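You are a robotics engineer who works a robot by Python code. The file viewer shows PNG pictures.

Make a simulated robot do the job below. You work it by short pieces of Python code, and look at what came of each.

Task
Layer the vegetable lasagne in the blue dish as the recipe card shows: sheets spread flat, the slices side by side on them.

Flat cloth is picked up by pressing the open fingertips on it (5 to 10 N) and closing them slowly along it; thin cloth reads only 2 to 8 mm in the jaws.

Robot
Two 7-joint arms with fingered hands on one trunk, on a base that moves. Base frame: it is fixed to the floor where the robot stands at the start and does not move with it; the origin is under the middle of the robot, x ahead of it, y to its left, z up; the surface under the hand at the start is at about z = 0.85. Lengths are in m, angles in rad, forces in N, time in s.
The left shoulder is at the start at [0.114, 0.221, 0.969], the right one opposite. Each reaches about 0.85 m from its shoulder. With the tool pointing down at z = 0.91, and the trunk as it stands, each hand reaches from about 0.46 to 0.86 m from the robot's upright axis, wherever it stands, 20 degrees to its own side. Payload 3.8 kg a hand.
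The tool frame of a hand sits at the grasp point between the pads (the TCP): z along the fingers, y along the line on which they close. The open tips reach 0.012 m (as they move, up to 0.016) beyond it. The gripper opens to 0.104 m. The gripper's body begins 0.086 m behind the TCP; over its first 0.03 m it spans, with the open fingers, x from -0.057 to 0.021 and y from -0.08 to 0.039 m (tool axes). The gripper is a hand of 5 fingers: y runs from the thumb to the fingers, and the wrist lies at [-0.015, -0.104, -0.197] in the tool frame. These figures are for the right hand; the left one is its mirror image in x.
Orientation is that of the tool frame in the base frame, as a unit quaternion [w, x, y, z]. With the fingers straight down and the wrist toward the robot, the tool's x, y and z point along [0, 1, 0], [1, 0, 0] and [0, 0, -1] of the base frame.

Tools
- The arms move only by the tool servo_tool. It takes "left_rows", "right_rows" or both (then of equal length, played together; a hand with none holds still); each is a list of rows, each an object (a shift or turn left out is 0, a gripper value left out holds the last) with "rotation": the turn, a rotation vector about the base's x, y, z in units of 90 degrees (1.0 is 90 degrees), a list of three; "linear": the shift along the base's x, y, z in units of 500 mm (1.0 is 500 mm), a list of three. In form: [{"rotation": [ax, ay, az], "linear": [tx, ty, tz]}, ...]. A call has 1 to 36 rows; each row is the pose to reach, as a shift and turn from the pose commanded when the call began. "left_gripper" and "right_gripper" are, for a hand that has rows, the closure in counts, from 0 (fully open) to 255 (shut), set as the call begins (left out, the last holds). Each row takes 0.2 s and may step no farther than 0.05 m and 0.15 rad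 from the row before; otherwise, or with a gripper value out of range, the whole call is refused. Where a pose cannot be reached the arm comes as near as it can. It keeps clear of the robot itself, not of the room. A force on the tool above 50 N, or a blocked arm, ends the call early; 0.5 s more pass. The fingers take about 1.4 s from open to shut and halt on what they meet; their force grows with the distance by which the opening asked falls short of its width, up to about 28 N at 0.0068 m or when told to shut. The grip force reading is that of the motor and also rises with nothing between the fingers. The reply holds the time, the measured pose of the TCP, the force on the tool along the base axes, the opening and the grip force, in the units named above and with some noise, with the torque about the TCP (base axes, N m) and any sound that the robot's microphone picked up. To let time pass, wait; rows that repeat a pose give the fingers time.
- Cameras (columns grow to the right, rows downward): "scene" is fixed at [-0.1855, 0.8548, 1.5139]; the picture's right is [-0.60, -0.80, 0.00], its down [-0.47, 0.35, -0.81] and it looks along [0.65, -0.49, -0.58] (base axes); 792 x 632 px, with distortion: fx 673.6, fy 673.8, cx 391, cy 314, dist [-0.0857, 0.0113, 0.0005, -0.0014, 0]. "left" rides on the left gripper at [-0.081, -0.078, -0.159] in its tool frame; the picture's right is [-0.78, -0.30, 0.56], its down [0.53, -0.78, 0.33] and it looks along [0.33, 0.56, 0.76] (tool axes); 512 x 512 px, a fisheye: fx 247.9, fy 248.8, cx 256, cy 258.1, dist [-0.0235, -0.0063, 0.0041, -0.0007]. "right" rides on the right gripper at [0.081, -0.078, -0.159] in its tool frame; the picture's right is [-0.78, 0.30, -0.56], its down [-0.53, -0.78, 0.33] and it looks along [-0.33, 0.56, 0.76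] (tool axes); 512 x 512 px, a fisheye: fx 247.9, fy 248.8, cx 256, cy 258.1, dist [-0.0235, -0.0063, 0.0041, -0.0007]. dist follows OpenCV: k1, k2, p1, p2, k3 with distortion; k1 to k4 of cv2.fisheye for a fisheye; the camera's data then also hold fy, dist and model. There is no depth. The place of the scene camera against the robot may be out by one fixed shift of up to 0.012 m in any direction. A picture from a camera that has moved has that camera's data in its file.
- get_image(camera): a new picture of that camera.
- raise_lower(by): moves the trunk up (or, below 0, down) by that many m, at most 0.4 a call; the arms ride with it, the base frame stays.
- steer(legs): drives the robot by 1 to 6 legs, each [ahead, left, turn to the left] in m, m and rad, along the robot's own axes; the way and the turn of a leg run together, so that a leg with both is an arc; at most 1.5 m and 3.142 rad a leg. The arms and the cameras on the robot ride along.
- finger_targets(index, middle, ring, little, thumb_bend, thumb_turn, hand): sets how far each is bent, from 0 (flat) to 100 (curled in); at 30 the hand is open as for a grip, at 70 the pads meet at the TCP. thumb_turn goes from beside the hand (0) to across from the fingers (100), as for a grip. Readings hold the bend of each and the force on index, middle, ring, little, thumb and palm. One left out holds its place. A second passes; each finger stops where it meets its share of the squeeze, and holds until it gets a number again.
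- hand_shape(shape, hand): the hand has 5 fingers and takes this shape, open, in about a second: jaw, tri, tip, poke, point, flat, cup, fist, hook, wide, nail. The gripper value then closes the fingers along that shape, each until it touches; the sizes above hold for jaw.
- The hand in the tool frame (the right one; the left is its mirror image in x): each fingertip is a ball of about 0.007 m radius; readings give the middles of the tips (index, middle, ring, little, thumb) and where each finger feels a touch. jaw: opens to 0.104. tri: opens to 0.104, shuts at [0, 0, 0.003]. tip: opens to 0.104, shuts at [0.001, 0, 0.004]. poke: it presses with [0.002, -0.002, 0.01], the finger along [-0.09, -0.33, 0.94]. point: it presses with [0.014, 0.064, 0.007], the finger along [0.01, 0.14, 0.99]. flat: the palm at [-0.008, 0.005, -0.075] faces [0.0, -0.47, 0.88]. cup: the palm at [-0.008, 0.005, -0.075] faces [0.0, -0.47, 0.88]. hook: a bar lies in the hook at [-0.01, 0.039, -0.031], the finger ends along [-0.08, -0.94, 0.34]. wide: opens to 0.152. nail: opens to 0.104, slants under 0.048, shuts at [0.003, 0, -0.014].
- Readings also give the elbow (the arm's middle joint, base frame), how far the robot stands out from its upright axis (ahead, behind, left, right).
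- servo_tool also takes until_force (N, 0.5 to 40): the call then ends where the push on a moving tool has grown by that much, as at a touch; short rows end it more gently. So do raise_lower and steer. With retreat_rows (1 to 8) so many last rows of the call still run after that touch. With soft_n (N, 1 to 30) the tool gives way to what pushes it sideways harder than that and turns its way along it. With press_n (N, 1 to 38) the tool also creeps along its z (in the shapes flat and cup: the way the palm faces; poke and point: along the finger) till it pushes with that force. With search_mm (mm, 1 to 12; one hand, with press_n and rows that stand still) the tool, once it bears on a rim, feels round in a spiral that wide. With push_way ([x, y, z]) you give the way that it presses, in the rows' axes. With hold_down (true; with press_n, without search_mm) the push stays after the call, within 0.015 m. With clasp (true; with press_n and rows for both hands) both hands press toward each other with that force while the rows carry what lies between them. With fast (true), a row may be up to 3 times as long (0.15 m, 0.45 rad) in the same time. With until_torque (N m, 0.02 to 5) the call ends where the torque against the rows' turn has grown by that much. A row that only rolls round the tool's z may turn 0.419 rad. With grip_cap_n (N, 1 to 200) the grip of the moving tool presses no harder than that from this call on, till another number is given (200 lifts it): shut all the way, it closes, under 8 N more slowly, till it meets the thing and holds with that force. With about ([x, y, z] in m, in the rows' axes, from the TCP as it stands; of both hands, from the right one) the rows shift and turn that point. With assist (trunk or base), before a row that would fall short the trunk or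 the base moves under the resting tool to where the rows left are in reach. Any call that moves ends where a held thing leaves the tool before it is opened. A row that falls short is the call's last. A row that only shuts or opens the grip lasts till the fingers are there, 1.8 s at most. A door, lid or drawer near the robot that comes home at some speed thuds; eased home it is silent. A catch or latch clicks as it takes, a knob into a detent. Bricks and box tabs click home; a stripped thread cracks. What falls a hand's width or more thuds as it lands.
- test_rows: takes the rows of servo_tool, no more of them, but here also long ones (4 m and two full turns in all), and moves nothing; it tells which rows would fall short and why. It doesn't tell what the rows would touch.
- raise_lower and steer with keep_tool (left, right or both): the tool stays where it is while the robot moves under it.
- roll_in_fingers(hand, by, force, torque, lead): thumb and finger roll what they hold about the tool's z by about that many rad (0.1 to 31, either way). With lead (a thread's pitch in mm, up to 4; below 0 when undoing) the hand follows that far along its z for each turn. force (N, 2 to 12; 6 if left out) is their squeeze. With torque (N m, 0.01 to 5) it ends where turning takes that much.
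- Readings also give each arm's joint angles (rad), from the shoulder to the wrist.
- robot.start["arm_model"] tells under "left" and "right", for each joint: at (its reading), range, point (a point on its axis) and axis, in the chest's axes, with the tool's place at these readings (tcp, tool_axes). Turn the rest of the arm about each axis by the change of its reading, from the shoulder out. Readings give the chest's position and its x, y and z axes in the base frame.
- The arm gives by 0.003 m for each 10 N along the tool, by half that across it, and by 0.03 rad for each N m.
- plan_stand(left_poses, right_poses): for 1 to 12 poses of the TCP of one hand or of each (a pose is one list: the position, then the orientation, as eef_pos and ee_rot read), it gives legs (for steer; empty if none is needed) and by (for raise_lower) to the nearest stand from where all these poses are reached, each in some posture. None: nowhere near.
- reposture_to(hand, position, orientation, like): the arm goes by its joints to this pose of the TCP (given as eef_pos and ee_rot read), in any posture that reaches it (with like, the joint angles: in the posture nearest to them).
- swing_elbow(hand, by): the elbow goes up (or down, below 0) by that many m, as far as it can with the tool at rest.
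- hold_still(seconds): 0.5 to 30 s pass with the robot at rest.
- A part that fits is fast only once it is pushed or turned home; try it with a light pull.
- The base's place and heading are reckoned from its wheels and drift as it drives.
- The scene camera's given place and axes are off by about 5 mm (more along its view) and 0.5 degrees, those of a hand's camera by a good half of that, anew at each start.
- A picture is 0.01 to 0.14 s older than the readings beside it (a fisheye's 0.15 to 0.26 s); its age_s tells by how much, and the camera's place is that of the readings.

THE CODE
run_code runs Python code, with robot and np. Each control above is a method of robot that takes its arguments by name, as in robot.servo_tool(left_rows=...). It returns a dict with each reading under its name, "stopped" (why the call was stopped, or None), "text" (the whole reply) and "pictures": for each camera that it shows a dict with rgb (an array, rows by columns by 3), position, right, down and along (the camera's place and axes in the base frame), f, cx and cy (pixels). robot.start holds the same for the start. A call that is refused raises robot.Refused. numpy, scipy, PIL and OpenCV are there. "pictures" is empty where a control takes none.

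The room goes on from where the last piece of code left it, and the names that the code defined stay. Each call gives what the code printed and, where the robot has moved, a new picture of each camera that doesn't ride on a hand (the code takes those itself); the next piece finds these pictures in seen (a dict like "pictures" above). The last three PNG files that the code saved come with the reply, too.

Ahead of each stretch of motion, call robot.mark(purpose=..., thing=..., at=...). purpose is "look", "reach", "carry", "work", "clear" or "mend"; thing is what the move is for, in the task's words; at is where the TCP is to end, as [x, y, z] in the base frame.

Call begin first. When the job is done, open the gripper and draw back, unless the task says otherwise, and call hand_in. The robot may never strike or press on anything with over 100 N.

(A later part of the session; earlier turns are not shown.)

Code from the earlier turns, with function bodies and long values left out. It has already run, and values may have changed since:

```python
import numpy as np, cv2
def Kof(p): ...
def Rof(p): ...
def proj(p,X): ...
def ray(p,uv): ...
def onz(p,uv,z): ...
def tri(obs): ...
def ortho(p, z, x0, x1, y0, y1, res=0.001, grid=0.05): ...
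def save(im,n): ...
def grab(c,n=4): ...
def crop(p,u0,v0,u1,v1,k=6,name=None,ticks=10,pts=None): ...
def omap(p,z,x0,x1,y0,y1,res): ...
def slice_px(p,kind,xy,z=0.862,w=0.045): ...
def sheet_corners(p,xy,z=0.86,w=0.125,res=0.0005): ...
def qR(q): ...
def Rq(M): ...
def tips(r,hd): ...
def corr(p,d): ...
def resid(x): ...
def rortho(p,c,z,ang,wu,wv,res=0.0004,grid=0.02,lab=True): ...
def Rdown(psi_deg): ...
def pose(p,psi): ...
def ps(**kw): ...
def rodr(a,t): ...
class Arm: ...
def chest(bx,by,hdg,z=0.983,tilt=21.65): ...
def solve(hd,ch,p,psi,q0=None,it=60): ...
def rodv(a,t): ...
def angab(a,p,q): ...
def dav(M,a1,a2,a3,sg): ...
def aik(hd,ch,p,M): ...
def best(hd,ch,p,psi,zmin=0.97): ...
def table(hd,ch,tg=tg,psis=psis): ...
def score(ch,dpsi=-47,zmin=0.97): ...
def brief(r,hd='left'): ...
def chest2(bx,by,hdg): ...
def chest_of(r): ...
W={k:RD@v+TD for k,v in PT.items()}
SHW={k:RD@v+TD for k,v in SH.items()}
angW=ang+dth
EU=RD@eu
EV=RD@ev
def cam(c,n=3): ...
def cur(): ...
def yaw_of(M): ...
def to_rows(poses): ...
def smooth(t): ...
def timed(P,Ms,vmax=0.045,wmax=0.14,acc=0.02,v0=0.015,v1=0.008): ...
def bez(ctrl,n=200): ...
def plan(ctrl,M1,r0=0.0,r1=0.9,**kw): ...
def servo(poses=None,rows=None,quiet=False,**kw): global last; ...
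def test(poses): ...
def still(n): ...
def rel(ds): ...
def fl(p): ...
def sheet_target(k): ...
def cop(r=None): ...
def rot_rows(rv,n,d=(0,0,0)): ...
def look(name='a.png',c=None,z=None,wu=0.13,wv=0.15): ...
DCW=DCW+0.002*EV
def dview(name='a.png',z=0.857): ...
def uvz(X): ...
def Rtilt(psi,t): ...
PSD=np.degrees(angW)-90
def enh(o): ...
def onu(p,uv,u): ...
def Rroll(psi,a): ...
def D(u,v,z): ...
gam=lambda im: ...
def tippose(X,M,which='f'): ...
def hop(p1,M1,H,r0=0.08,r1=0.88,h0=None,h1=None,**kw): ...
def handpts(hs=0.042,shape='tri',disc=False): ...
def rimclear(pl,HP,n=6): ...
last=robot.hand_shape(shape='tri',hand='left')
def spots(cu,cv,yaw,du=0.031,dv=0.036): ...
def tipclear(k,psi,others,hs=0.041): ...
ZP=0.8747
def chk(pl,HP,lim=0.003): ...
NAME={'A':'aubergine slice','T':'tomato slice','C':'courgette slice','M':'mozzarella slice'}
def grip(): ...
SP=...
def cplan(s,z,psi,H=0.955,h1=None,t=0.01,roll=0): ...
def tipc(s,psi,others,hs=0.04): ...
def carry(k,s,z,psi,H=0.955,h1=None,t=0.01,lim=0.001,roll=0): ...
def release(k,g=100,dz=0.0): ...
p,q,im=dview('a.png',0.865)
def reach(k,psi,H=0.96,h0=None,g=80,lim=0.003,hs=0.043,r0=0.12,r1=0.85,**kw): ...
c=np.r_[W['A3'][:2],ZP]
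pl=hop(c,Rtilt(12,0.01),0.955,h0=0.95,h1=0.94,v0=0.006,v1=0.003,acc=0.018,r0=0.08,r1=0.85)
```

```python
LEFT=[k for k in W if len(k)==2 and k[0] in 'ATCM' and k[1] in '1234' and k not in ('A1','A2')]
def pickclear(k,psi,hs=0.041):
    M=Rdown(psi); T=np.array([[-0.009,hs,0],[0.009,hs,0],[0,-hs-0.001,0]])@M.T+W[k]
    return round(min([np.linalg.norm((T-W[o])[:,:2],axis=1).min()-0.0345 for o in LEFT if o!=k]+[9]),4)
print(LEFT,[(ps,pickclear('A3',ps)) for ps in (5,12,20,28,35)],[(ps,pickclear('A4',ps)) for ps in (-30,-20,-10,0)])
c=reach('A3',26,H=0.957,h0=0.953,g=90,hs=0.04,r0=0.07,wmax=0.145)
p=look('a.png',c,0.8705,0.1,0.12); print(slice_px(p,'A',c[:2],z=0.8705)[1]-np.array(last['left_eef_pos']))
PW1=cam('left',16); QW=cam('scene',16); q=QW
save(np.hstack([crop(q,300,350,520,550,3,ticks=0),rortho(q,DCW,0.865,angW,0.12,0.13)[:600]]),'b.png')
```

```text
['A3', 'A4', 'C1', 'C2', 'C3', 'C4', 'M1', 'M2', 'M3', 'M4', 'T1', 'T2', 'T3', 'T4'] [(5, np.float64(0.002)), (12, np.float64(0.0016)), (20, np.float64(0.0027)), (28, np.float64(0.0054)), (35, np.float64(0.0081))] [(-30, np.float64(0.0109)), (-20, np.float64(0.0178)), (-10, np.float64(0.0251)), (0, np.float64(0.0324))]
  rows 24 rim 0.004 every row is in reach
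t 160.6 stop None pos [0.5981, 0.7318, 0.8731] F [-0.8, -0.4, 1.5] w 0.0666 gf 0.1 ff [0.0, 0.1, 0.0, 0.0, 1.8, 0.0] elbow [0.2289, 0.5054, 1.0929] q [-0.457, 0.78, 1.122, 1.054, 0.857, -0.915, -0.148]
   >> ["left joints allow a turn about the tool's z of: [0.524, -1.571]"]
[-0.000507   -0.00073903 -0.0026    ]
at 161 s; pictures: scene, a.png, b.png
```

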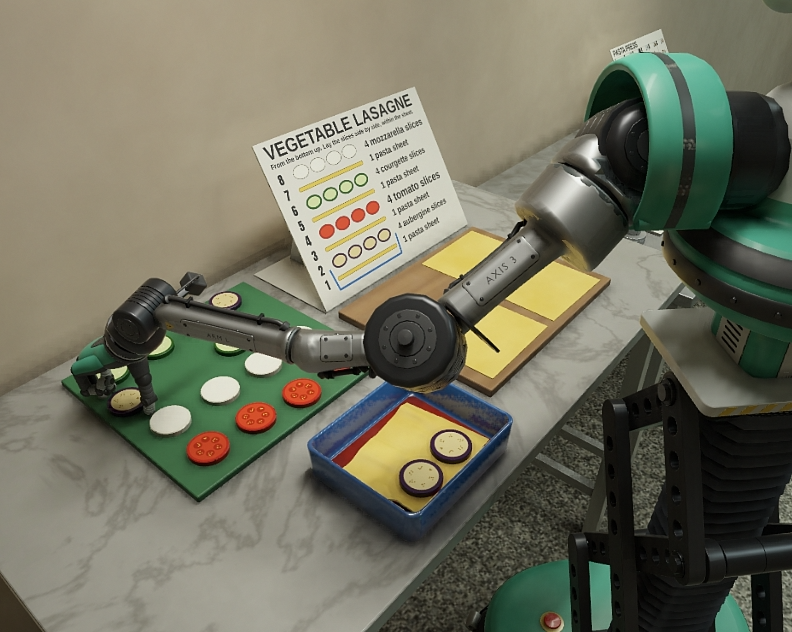

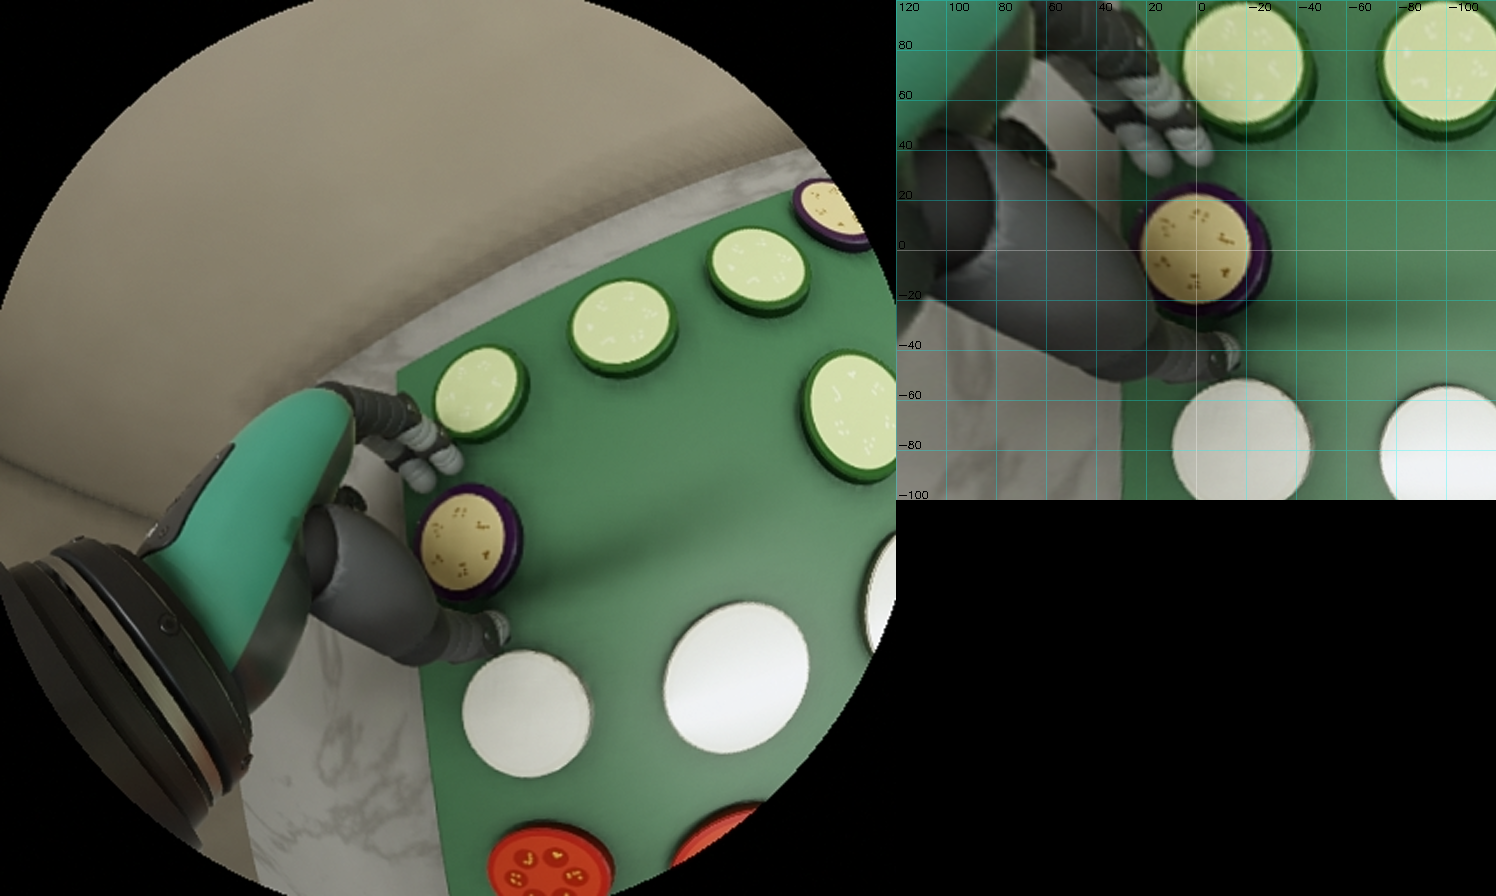

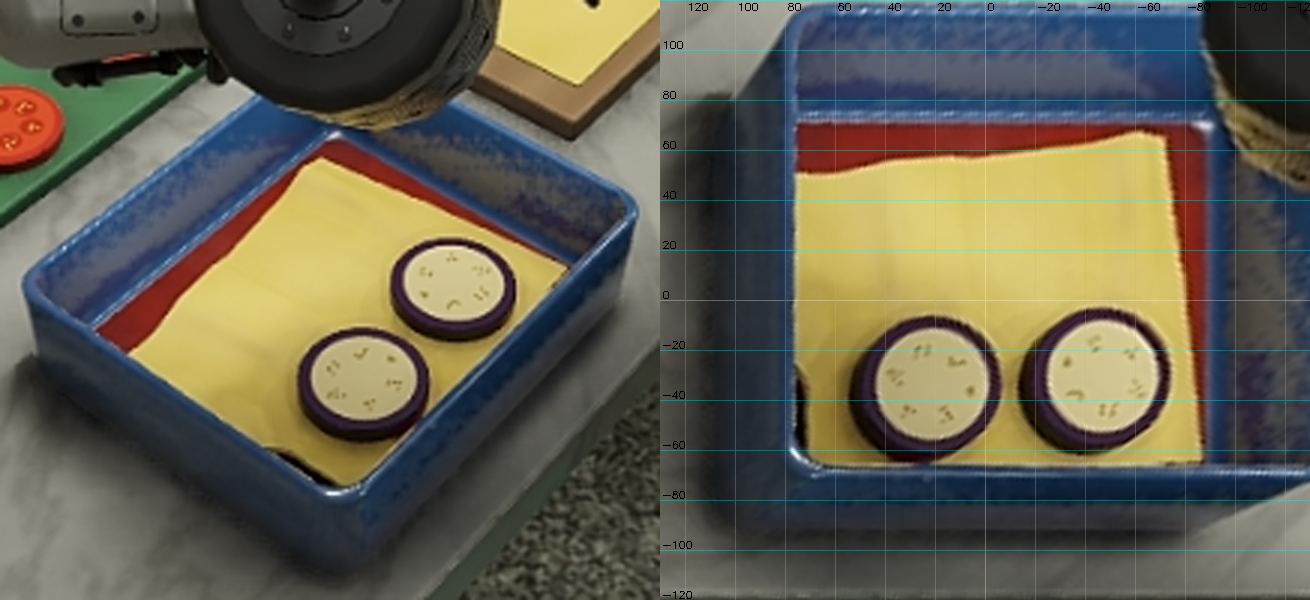

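```python
def wallimg(p,u,v0=0.35,v1=0.75,z0=0.9,z1=1.08,res=0.002):
    vs=np.arange(v1,v0,-res); zs=np.arange(z1,z0,-res); ZZ,VV=np.meshgrid(zs,vs,indexing='ij')
    X=u*EU+VV.reshape(-1,1)*EV+ZZ.reshape(-1,1)*np.array([0,0,1.]); uv=proj(p,X).astype(np.float32)
    g=cv2.GaussianBlur(p['rgb'].astype(np.float32).mean(2),(0,0),1.2)
    return cv2.remap(g,uv[:,0].reshape(ZZ.shape),uv[:,1].reshape(ZZ.shape),cv2.INTER_LINEAR)
def hp(p,s=14,k=25):
    g=cv2.GaussianBlur(p['rgb'].astype(np.float32).mean(2),(0,0),1.5); return np.clip(128+k*(g-cv2.GaussianBlur(g,(0,0),s)),0,255).astype(np.uint8)
save(np.hstack([hp(PW1),hp(QW)[:512,:512]]),'w.png')
r=ray(PW1,np.array([(2,263),(40,281),(80,293)],float)); print(r@EU,r@EV,r[:,2],PW1['position']@EU,PW1['position']@EV,PW1['position'][2])
grip()
carry('A3',SP['f+'],0.8717,-35,H=0.952,h1=0.945)
p,q,im=dview('a.png',0.866)
```

```text
[0.3133731  0.30995967 0.31144766] [0.94320012 0.94851218 0.92038286] [ 0.11032147 -0.0651894  -0.23642283] 0.6882904955386626 0.4858787034008377 1.0300441202210886
t 161.9 stop None pos [0.598, 0.7322, 0.8753] F [-0.3, 0.1, 0.0] w 0.0479 gf 5.0 ff [1.9, 2.0, 0.0, 0.1, 3.8, 0.0] elbow [0.2259, 0.5053, 1.0911] q [-0.461, 0.778, 1.124, 1.061, 0.855, -0.916, -0.145]
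   >> ["left joints allow a turn about the tool's z of: [0.698, -1.745]"]
   F tool [ 0.2 -0.2 -0. ] T tool [ 0.   -0.01  0.01]  tilt [0.005 0.011] tips [[-0.0097, 0.0296, 0.0045], [0.008, 0.0299, 0.0036], [0.0251, -0.007, -0.0576], [0.036, -0.0084, -0.0635], [0.0002, -0.0329, 0.0024]] tipz [0.8641 0.8651 0.9259 0.9319 0.8655]
  rows 14 rim 0.007 every row is in reach
t 165.3 stop None pos [0.2932, 0.5108, 0.8712] F [0.0, -0.5, -0.5] w 0.0457 gf 4.8 ff [2.5, 2.6, 0.0, 0.0, 5.0, 0.1] elbow [-0.0542, 0.4074, 1.1404] q [-1.145, -0.122, 1.166, 2.063, 1.658, -1.15, -1.314]
   >> ["left joints allow a turn about the tool's z of: [2.618, -0.524]"]
   F tool [-0.4  0.3  0.5] T tool [-0.02 -0.02 -0.  ]  tilt [-0.002  0.012] tips [[-0.0094, 0.0281, 0.0038], [0.0077, 0.0292, 0.0038], [0.0249, -0.0047, -0.0639], [0.0353, -0.006, -0.0681], [0.0002, -0.0329, 0.0024]] tipz [0.8608 0.8607 0.928  0.9321 0.8614]
at 165 s; pictures: scene, w.png, a.png
```

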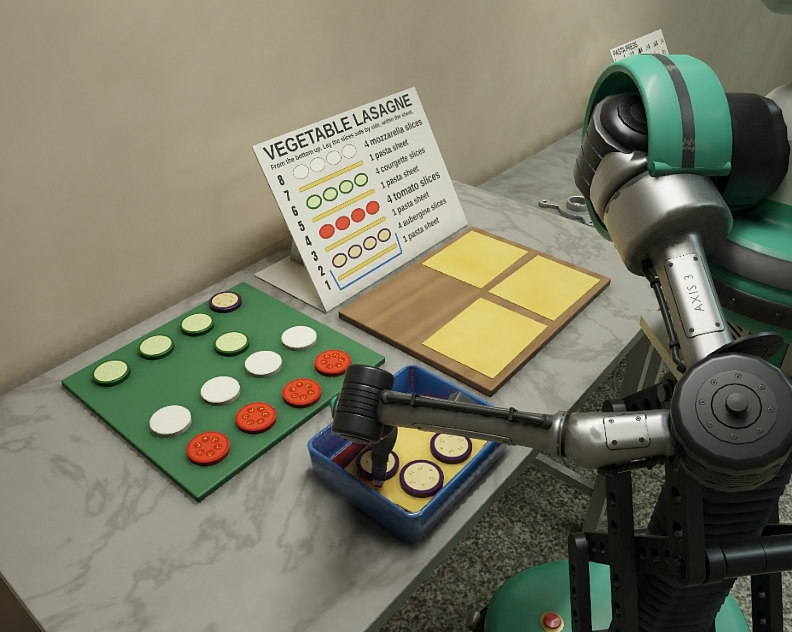

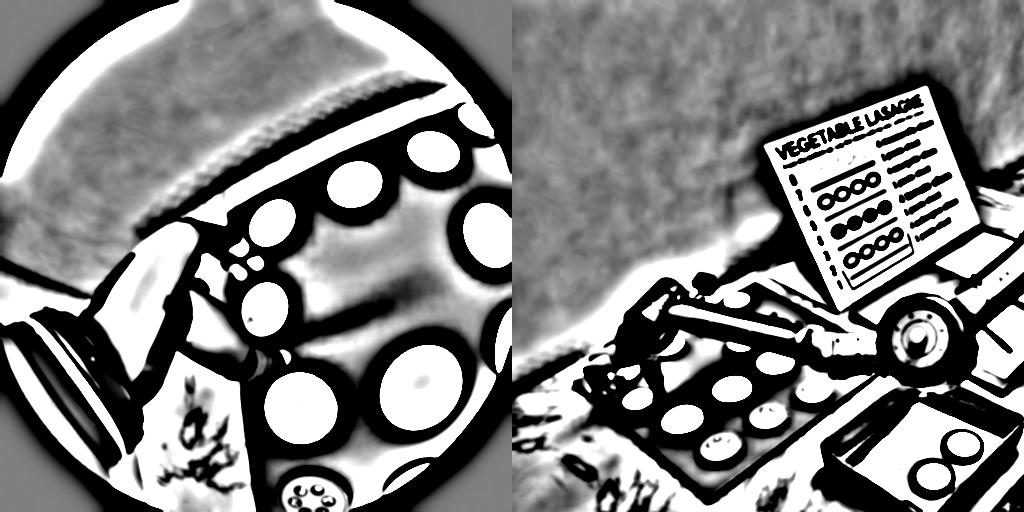

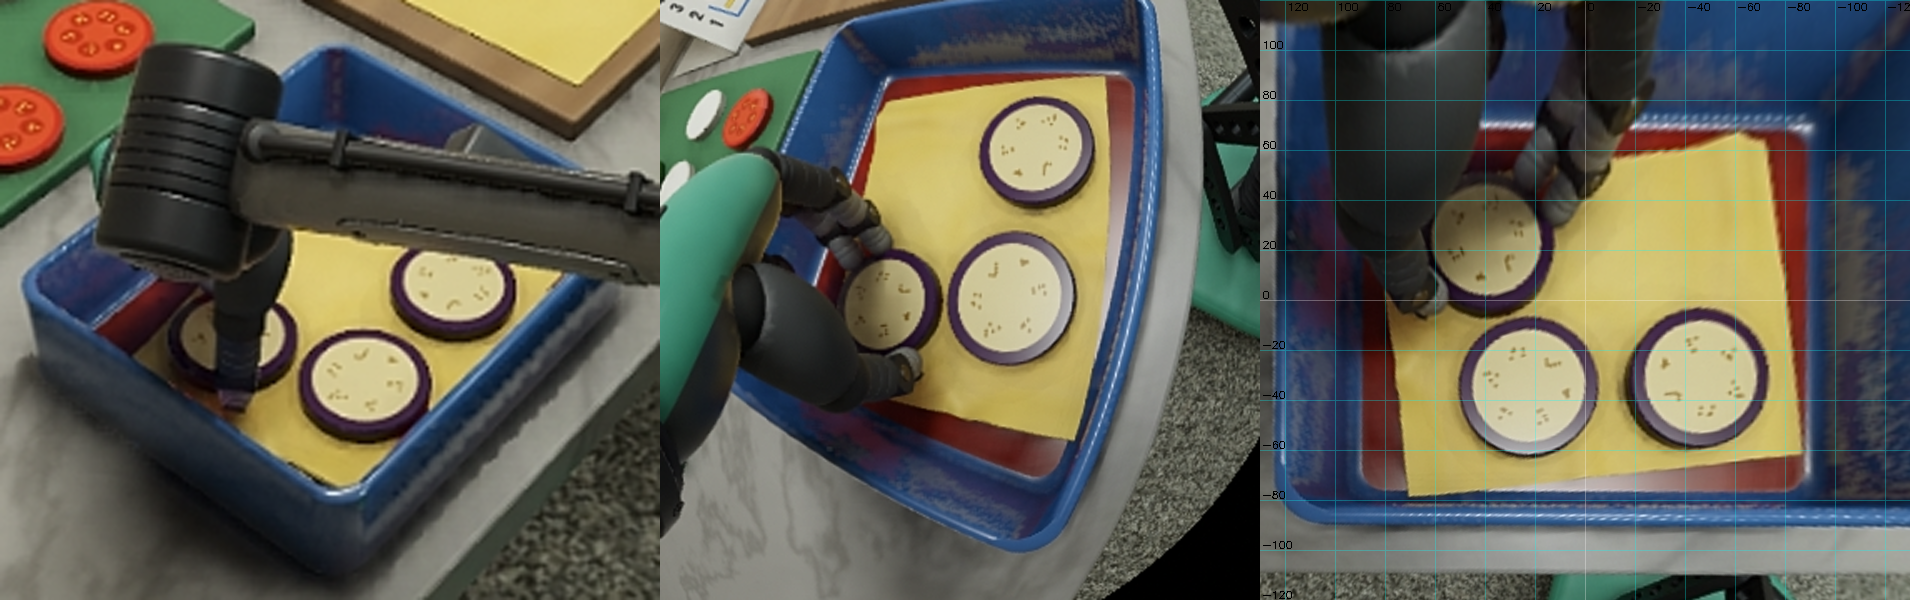

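```python
release('A3',g=96)
def hpf(p,mask,s=12):
    g=cv2.GaussianBlur(p['rgb'].astype(np.float32).mean(2),(0,0),1.5); m=mask.astype(np.float32)
    h=g-cv2.GaussianBlur(g*m,(0,0),s)/np.maximum(cv2.GaussianBlur(m,(0,0),s),1e-3); return h*m
m1=np.zeros((512,512),np.uint8); cv2.fillPoly(m1,[np.array([(25,200),(70,110),(170,35),(300,15),(360,45),(250,105),(130,190),(70,240)])],1)
m2=np.zeros(QW['rgb'].shape[:2],np.uint8); cv2.fillPoly(m2,[np.array([(0,0),(560,0),(520,110),(440,60),(230,120),(235,200),(110,250),(0,330)])],1)
h1=hpf(PW1,m1); h2=hpf(QW,m2); yy,xx=np.nonzero(m1[::2,::2]); px=np.c_[xx*2,yy*2].astype(float); R=ray(PW1,px); res=[]
for u in np.arange(0.88,1.7,0.01):
    t=(u-PW1['position']@EU)/(R@EU); uv=proj(QW,PW1['position']+R*t[:,None]).round().astype(int)
    ok=(uv[:,0]>=0)&(uv[:,0]<792)&(uv[:,1]>=0)&(uv[:,1]<632); ok[ok]&=m2[uv[ok,1],uv[ok,0]]>0
    if ok.sum()>300: res.append((round(u,2),int(ok.sum()),round(float(np.corrcoef(h1[yy[ok]*2,xx[ok]*2],h2[uv[ok,1],uv[ok,0]])[0,1]),2)))
print(res)
```

```text
t 166.4 stop None pos [0.2931, 0.511, 0.8709] F [-0.7, 0.7, -1.2] w 0.0653 gf 0.1 ff [0.1, 0.0, 0.0, 0.1, 0.0, 0.0] elbow [-0.0542, 0.4074, 1.1404] q [-1.145, -0.122, 1.166, 2.063, 1.656, -1.15, -1.316]
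   >> ["left joints allow a turn about the tool's z of: [2.618, -0.524]"]
   F tool [ 0.2 -1.   1.2] T tool [ 0.01 -0.02 -0.01] cop y 0.009 x 0.016 tilt [-0.002  0.012] tips [[-0.0092, 0.0398, 0.0043], [0.0078, 0.0401, 0.004], [0.0257, -0.0066, -0.0552], [0.0372, -0.0085, -0.0627], [-0.0007, -0.0408, 0.0035]] tipz [0.8601 0.8604 0.919  0.9264 0.8599]
[(np.float64(0.88), 1879, -0.07), (np.float64(0.89), 1972, -0.08), (np.float64(0.9), 2040, 0.05), (np.float64(0.91), 2097, 0.1), (np.float64(0.92), 2148, 0.09), (np.float64(0.93), 2176, 0.27), (np.float64(0.94), 2197, 0.53), (np.float64(0.95), 2218, 0.45), (np.float64(0.96), 2232, 0.17), (np.float64(0.97), 2234, 0.02), (np.float64(0.98), 2229, 0.03), (np.float64(0.99), 2216, 0.04), (np.float64(1.0), 2191, -0.03), (np.float64(1.01), 2173, -0.13), (np.float64(1.02), 2142, -0.18), (np.float64(1.03), 2108, -0.2), (np.float64(1.04), 2076, -0.22), (np.float64(1.05), 2030, -0.21), (np.float64(1.06), 1997, -0.19), (np.float64(1.07), 1958, -0.14), (np.float64(1.08), 1921, -0.11), (np.float64(1.09), 1882, -0.09), (np.float64(1.1), 1848, -0.07), (np.float64(1.11), 1816, -0.06), (np.float64(1.12), 1776, -0.05), (np.float64(1.13), 1741, -0.03), (np.float64(1.14), 1708, -0.02), (np.float64(1.15), 1667, 0.01), (np.float64(1.16), 1638, 0.04), (np.float64(1.17), 1610, 0.07), (np.float64(1.18), 1580, 0.11), (np.float64(1.19), 1547, 0.14), (np.float64(1.2), 1524, 0.18), (np.float64(1.21), 1493, 0.22), (np.float64(1.22), 1460, 0.24), (np.float64(1.23), 1437, 0.26), (np.float64(1.24), 1406, 0.28), (np.float64(1.25), 1382, 0.28), (np.float64(1.26), 1357, 0.26), (np.float64(1.27), 1333, 0.23), (np.float64(1.28), 1311, 0.2), (np.float64(1.29), 1283, 0.15), (np.float64(1.3), 1260, 0.1), (np.float64(1.31), 1236, 0.04), (np.float64(1.32), 1216, -0.0),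 (np.float64(1.33), 1188, -0.05), (np.float64(1.34), 1168, -0.08), (np.float64(1.35), 1144, -0.11), (np.float64(1.36), 1122, -0.14), (np.float64(1.37), 1100, -0.15), (np.float64(1.38), 1078, -0.16), (np.float64(1.39), 1055, -0.17), (np.float64(1.4), 1032, -0.17), (np.float64(1.41), 1011, -0.17), (np.float64(1.42), 990, -0.18), (np.float64(1.43), 971, -0.18), (np.float64(1.44), 952, -0.17), (np.float64(1.45), 934, -0.18), (np.float64(1.46), 916, -0.16), (np.float64(1.47), 898, -0.16), (np.float64(1.48), 881, -0.15), (np.float64(1.49), 864, -0.14), (np.float64(1.5), 849, -0.12), (np.float64(1.51), 832, -0.1), (np.float64(1.52), 819, -0.09), (np.float64(1.53), 803, -0.07), (np.float64(1.54), 789, -0.05), (np.float64(1.55), 775, -0.03), (np.float64(1.56), 762, -0.01), (np.float64(1.57), 751, 0.01), (np.float64(1.58), 735, 0.02), (np.float64(1.59), 725, 0.04), (np.float64(1.6), 711, 0.05), (np.float64(1.61), 702, 0.06), (np.float64(1.62), 688, 0.07), (np.float64(1.63), 677, 0.08), (np.float64(1.64), 667, 0.09), (np.float64(1.65), 656, 0.1), (np.float64(1.66), 645, 0.11), (np.float64(1.67), 636, 0.12), (np.float64(1.68), 625, 0.13), (np.float64(1.69), 615, 0.14)]
at 166 s; pictures: scene
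```

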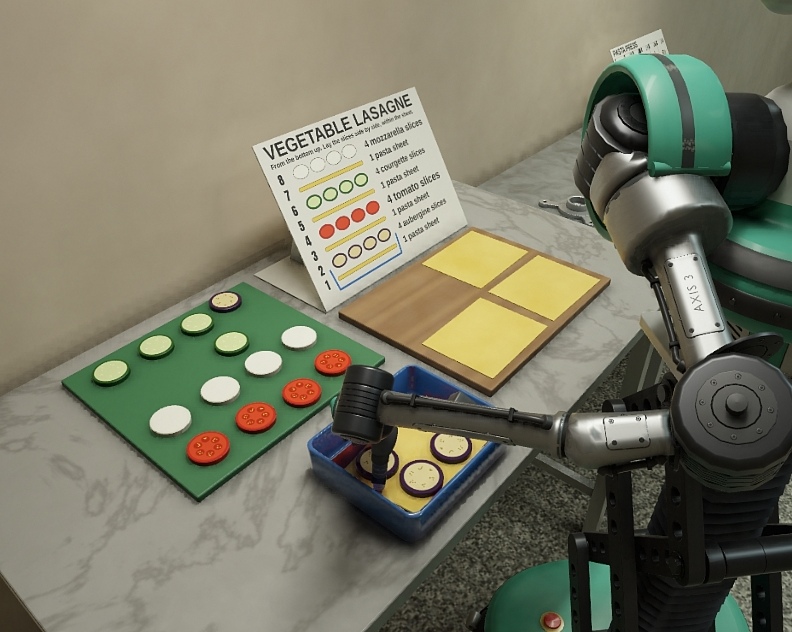

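```python
LEFT.remove('A3')
c=reach('A4',-22,H=0.96,h0=0.955,g=84,hs=0.04,lim=-0.002)
p=look('a.png',c,0.8705,0.1,0.12); print(slice_px(p,'A',c[:2],z=0.8705)[1]-np.array(last['left_eef_pos']))
q=cam('scene',4)
save(np.hstack([crop(q,300,350,520,550,3,ticks=0),rortho(q,DCW,0.865,angW,0.12,0.13)[:600]]),'b.png')
```

```text
rows 15 rim 0.009 every row is in reach
t 169.9 stop None pos [0.7432, 0.5066, 0.8758] F [0.3, -0.1, -0.2] w 0.0694 gf 0.1 ff [0.0, 0.0, 0.0, 0.1, 0.0, 0.1] elbow [0.3351, 0.4673, 1.1168] q [0.061, 0.997, 0.401, 0.883, 1.3, -0.976, -0.742]
   >> ["left joints allow a turn about the tool's z of: [0.349, -2.094]"]
[-0.00132465 -0.00067082 -0.0053    ]
at 170 s; pictures: scene, a.png, b.png
```

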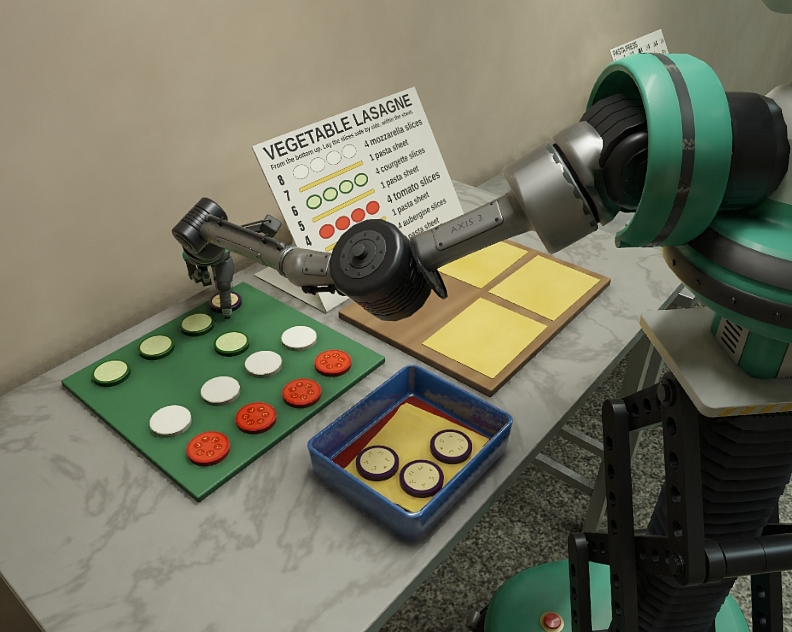

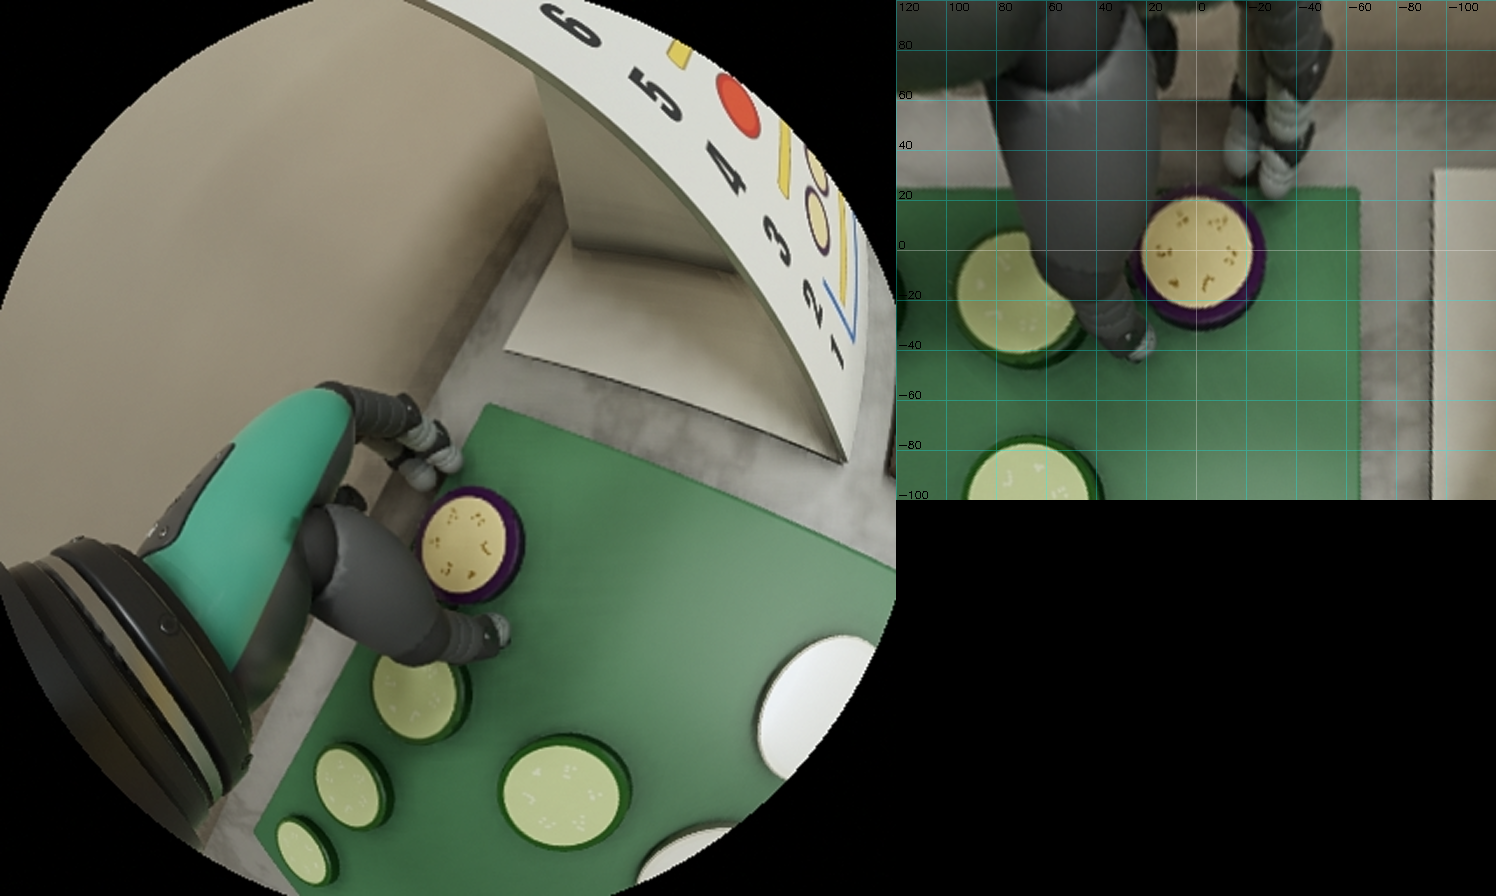

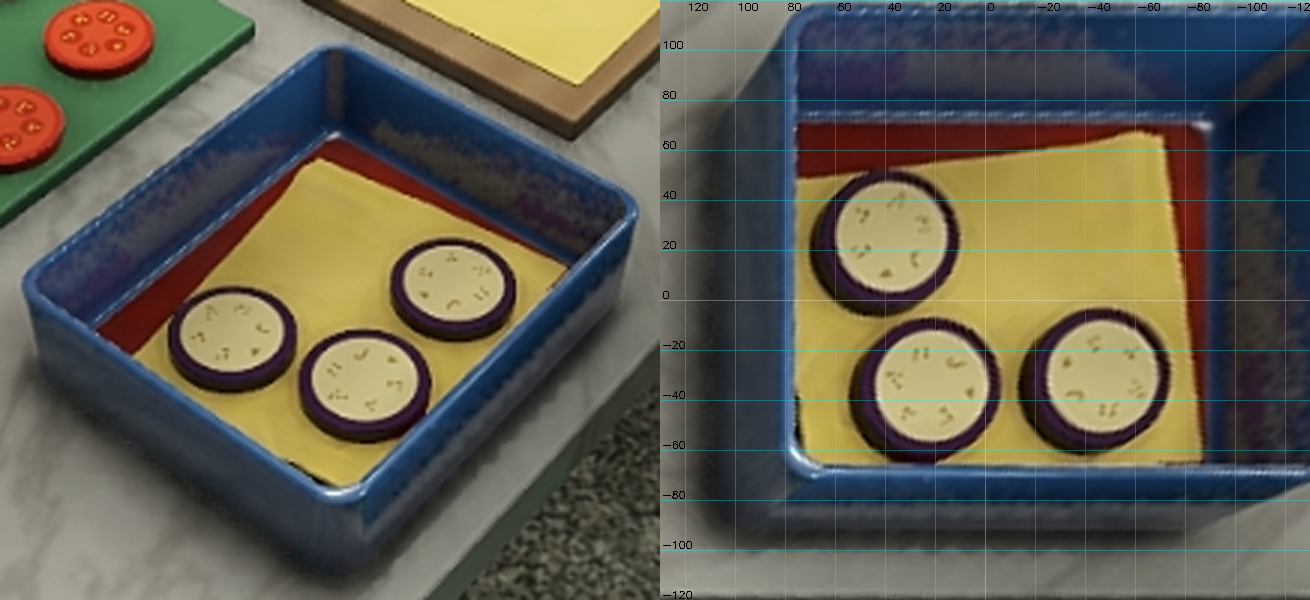

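```python
LEFT.remove('A4')
grip()
SP['f-']=np.array([0.030,-0.034])
carry('A4',SP['f-'],0.8717,-45,H=0.955,h1=0.95,t=0.02,lim=-0.001)
p,q,im=dview('a.png',0.866)
```

```text
t 171.2 stop None pos [0.7412, 0.5068, 0.8745] F [0.4, 0.4, 0.1] w 0.0481 gf 5.2 ff [1.3, 1.3, 0.0, 0.0, 2.9, 0.0] elbow [0.337, 0.4696, 1.1147] q [0.059, 0.995, 0.403, 0.881, 1.302, -0.974, -0.745]
   >> ["left joints allow a turn about the tool's z of: [0.349, -2.094]"]
   F tool [ 0.5  0.2 -0.1] T tool [ 0.05  0.04 -0.02]  tilt [-0.002  0.006] tips [[-0.009, 0.0293, 0.0046], [0.008, 0.0297, 0.0043], [0.0252, -0.0074, -0.0561], [0.0363, -0.008, -0.0627], [0.0001, -0.0348, 0.0024]] tipz [0.8631 0.8634 0.9235 0.9301 0.8649]
  rows 15 rim 0.007 every row is in reach
t 174.8 stop None pos [0.3179, 0.4391, 0.8708] F [0.2, 0.6, -0.8] w 0.0455 gf 5.1 ff [2.3, 2.5, 0.0, 0.0, 4.7, 0.0] elbow [-0.0503, 0.412, 1.1432] q [-1.162, -0.091, 1.035, 2.227, 1.567, -1.115, -1.272]
   >> ["left joints allow a turn about the tool's z of: [2.793, -0.524]"]
   F tool [ 0.6 -0.3  0.8] T tool [-0.01 -0.01 -0.03]  tilt [0.003 0.019] tips [[-0.0087, 0.028, 0.0043], [0.0084, 0.0287, 0.004], [0.0246, -0.0056, -0.0633], [0.0359, -0.0064, -0.0692], [0.0004, -0.0333, 0.0027]] tipz [0.86   0.8604 0.9271 0.933  0.8605]
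at 175 s; pictures: scene, a.png
```

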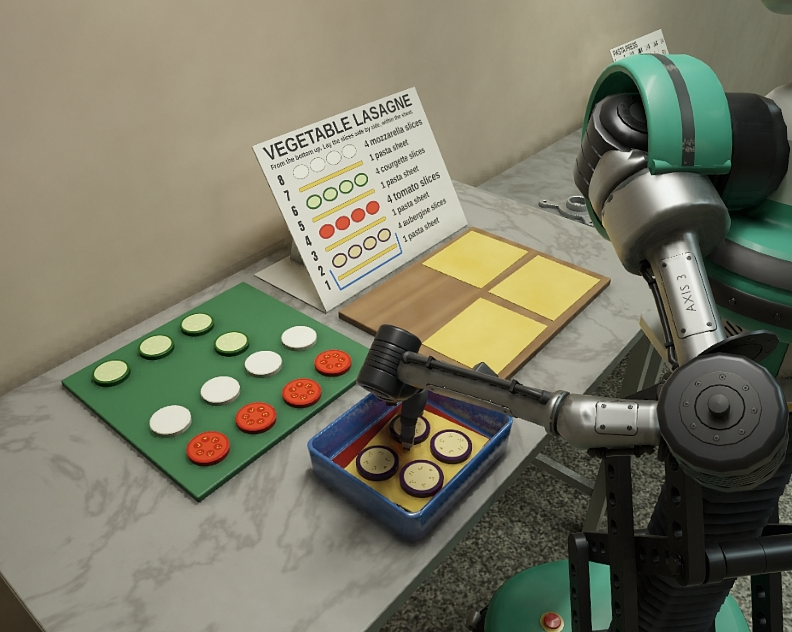

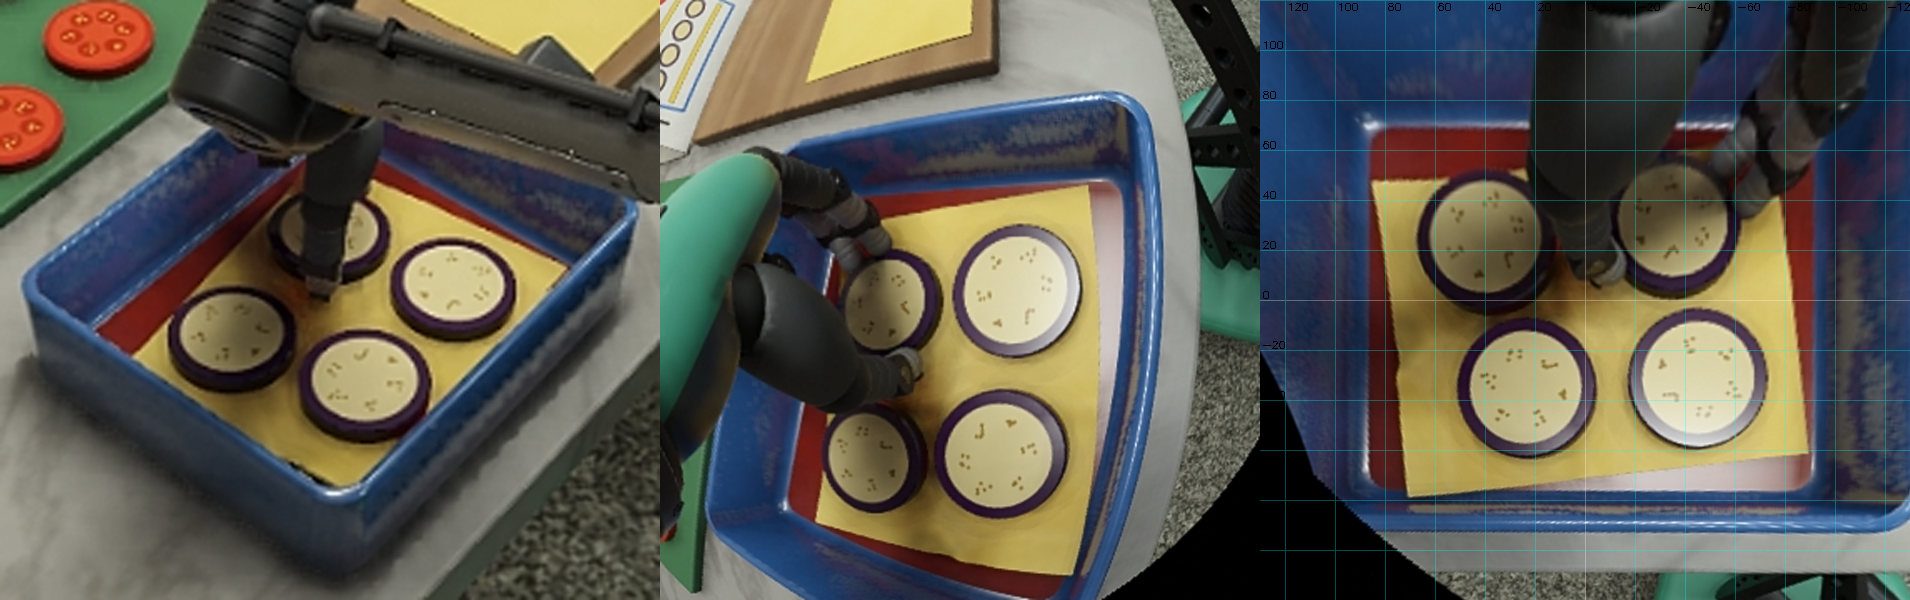

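```python
release('A4',g=98)
def sheetframe(k,C=None):
    C=np.array([W['s%s%d'%(k,i)] for i in range(4)]) if C is None else C
    v=C@EV; hi=C[np.argsort(v)[2:]].mean(0); lo=C[np.argsort(v)[:2]].mean(0); y=(lo-hi); L=np.linalg.norm(y[:2])
    return hi,np.degrees(np.arctan2(y[1],y[0])),L
def pinchpose(k,a=0.014,s=0.056,z=0.8774,C=None,t=0.012):
    hi,psi,L=sheetframe(k,C); M=Rdown(psi); c=hi+(a+s/2)*M[:,1]-0.002*M[:,0]; return np.r_[c[:2],z],Rtilt(psi,t),psi
for k in ['NL','NR','FR']: c,M,psi=pinchpose(k); print(k,sheetframe(k),uvz(c))
ch=chest_of(last)
def marg(p,M):
    o=aik('left',ch,p,M)
    if o is None: return -1
    Q,mg,E,Wr=o; ok=E[:,2]>0.97
    return round(float(mg[ok].max()),2) if ok.any() else -1
for u,v,z in [(0.064,-0.229,0.88),(0.064,-0.229,0.93),(0.064,-0.229,0.99),(0.03,-0.19,0.99),(0.0,-0.15,0.99),(0,-0.1,0.985),(0,-0.05,0.96),(0,0,0.93),(0,0.03,0.9),(0,0.03,0.88)]:
    print((u,v,z),[(t,marg(D(u,v,z),Rtilt(PSD,t))) for t in (-0.5,-0.3,0,0.2,0.4,0.6)])
```

```text
t 176.0 stop None pos [0.3178, 0.439, 0.8708] F [-0.6, -0.4, 0.2] w 0.0643 gf 0.1 ff [0.1, 0.1, 0.0, 0.0, 0.1, 0.0] elbow [-0.0503, 0.412, 1.1432] q [-1.161, -0.091, 1.035, 2.227, 1.566, -1.115, -1.272]
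   >> ["left joints allow a turn about the tool's z of: [2.793, -0.524]"]
   F tool [-0.7 -0.1 -0.2] T tool [-0.02  0.05  0.01]  tilt [0.003 0.019] tips [[-0.0087, 0.0389, 0.0048], [0.0082, 0.0387, 0.0035], [0.0252, -0.0075, -0.0559], [0.0372, -0.0085, -0.0626], [-0.0005, -0.0399, 0.0032]] tipz [0.8597 0.861  0.9196 0.9263 0.8599]
NL (array([0.38231906, 0.2967184 , 0.86763619]), np.float64(-76.51978226926332), np.float64(0.1689916392591276)) [[ 0.0631 -0.2313  0.8774]]
NR (array([0.42615397, 0.11185927, 0.86759451]), np.float64(-78.52837670221244), np.float64(0.16909356896925495)) [[ 0.0635 -0.4212  0.8774]]
FR (array([0.56937658, 0.1442582 , 0.86758937]), np.float64(-76.36977049375024), np.float64(0.17014812358373949)) [[ 0.2119 -0.4213  0.8774]]
(0.064, -0.229, 0.88) [(-0.5, 0.11), (-0.3, 0.09), (0, 0.15), (0.2, 0.24), (0.4, 0.35), (0.6, 0.49)]
(0.064, -0.229, 0.93) [(-0.5, 0.01), (-0.3, -0.01), (0, 0.04), (0.2, 0.12), (0.4, 0.23), (0.6, 0.35)]
(0.064, -0.229, 0.99) [(-0.5, -0.05), (-0.3, -0.08), (0, -0.05), (0.2, 0.02), (0.4, 0.11), (0.6, 0.21)]
(0.03, -0.19, 0.99) [(-0.5, -0.19), (-0.3, -0.19), (0, -0.12), (0.2, -0.03), (0.4, 0.08), (0.6, 0.2)]
(0.0, -0.15, 0.99) [(-0.5, -0.3), (-0.3, -0.26), (0, -0.13), (0.2, -0.02), (0.4, 0.11), (0.6, 0.24)]
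(0, -0.1, 0.985) [(-0.5, -0.25), (-0.3, -0.18), (0, -0.01), (0.2, 0.11), (0.4, 0.25), (0.6, 0.38)]
(0, -0.05, 0.96) [(-0.5, -0.14), (-0.3, -0.04), (0, 0.15), (0.2, 0.29), (0.4, 0.44), (0.6, 0.5)]
(0, 0, 0.93) [(-0.5, 0.01), (-0.3, 0.12), (0, 0.34), (0.2, 0.5), (0.4, 0.54), (0.6, 0.37)]
(0, 0.03, 0.9) [(-0.5, 0.13), (-0.3, 0.25), (0, 0.48), (0.2, 0.58), (0.4, 0.51), (0.6, 0.25)]
(0, 0.03, 0.88) [(-0.5, 0.17), (-0.3, 0.29), (0, 0.52), (0.2, 0.63), (0.4, 0.52), (0.6, 0.26)]
at 176 s; pictures: scene
```

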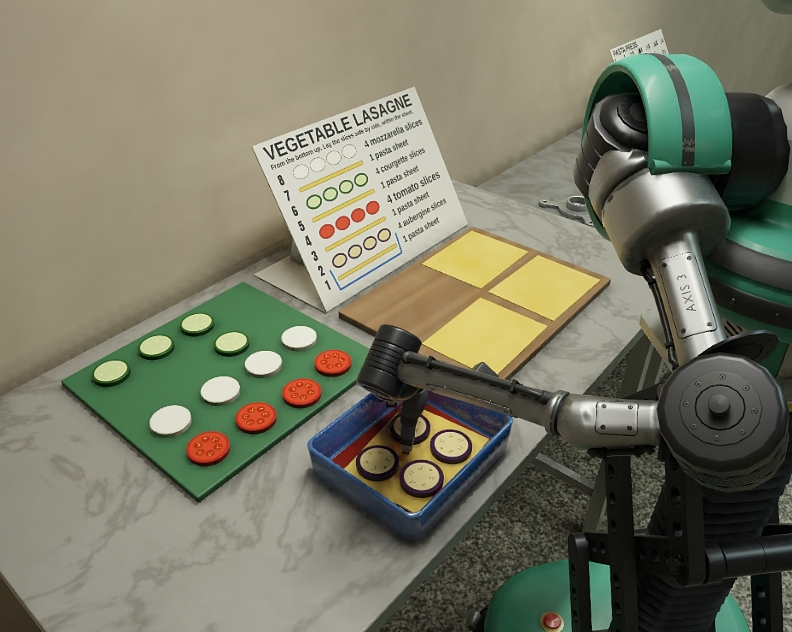

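```python
c,M,psi=pinchpose('NL')
def addtilt(pl,amp,a0=0.0,a1=1.0):
    n=len(pl); out=[]
    for i,(p,Mx) in enumerate(pl):
        f=np.clip(((i+1)/n-a0)/(a1-a0),0,1); out.append((p,rodr(Mx[:,0],-amp*np.sin(np.pi*f)**2)@Mx))
    return out
pl=hop(np.r_[c[:2],0.897],M,0.945,h0=0.955,h1=0.925,v0=0.006,v1=0.005,acc=0.018,r0=0.12,r1=0.8,vmax=0.04)
pl=addtilt(pl,0.12,0.15,1.0)
chk(pl,handpts(0.04),0.0)
robot.mark(purpose='reach',thing='pasta sheet',at=fl(c))
servo(pl)
last=robot.hand_shape(shape='jaw',hand='left'); print(last['left_fingertips'])
p=look('a.png',SHW['NL'],0.8676,0.1,0.12)
q=cam('scene',4)
save(np.hstack([crop(q,300,350,520,550,3,ticks=0),rortho(q,DCW,0.865,angW,0.12,0.13)[:600]]),'b.png')
```

```text
rows 10 rim 0.005 every row is in reach
t 178.4 stop None pos [0.3906, 0.2541, 0.8964] F [0.3, 0.2, -0.1] w 0.0644 gf 0.0 ff [0.0, 0.0, 0.1, 0.1, 0.1, 0.1] elbow [0.0657, 0.4675, 1.073] q [-0.843, 0.318, 0.681, 2.403, 1.246, -1.319, -0.983]
   >> ["left joints allow a turn about the tool's z of: [3.316, -0.349]"]
[[-0.0063, 0.0579, 0.0031], [0.0107, 0.0591, 0.0044], [0.0267, 0.056, 0.0017], [0.0429, 0.0474, -0.0135], [0.0002, -0.0597, 0.002]]
at 180 s; pictures: scene, a.png, b.png
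```

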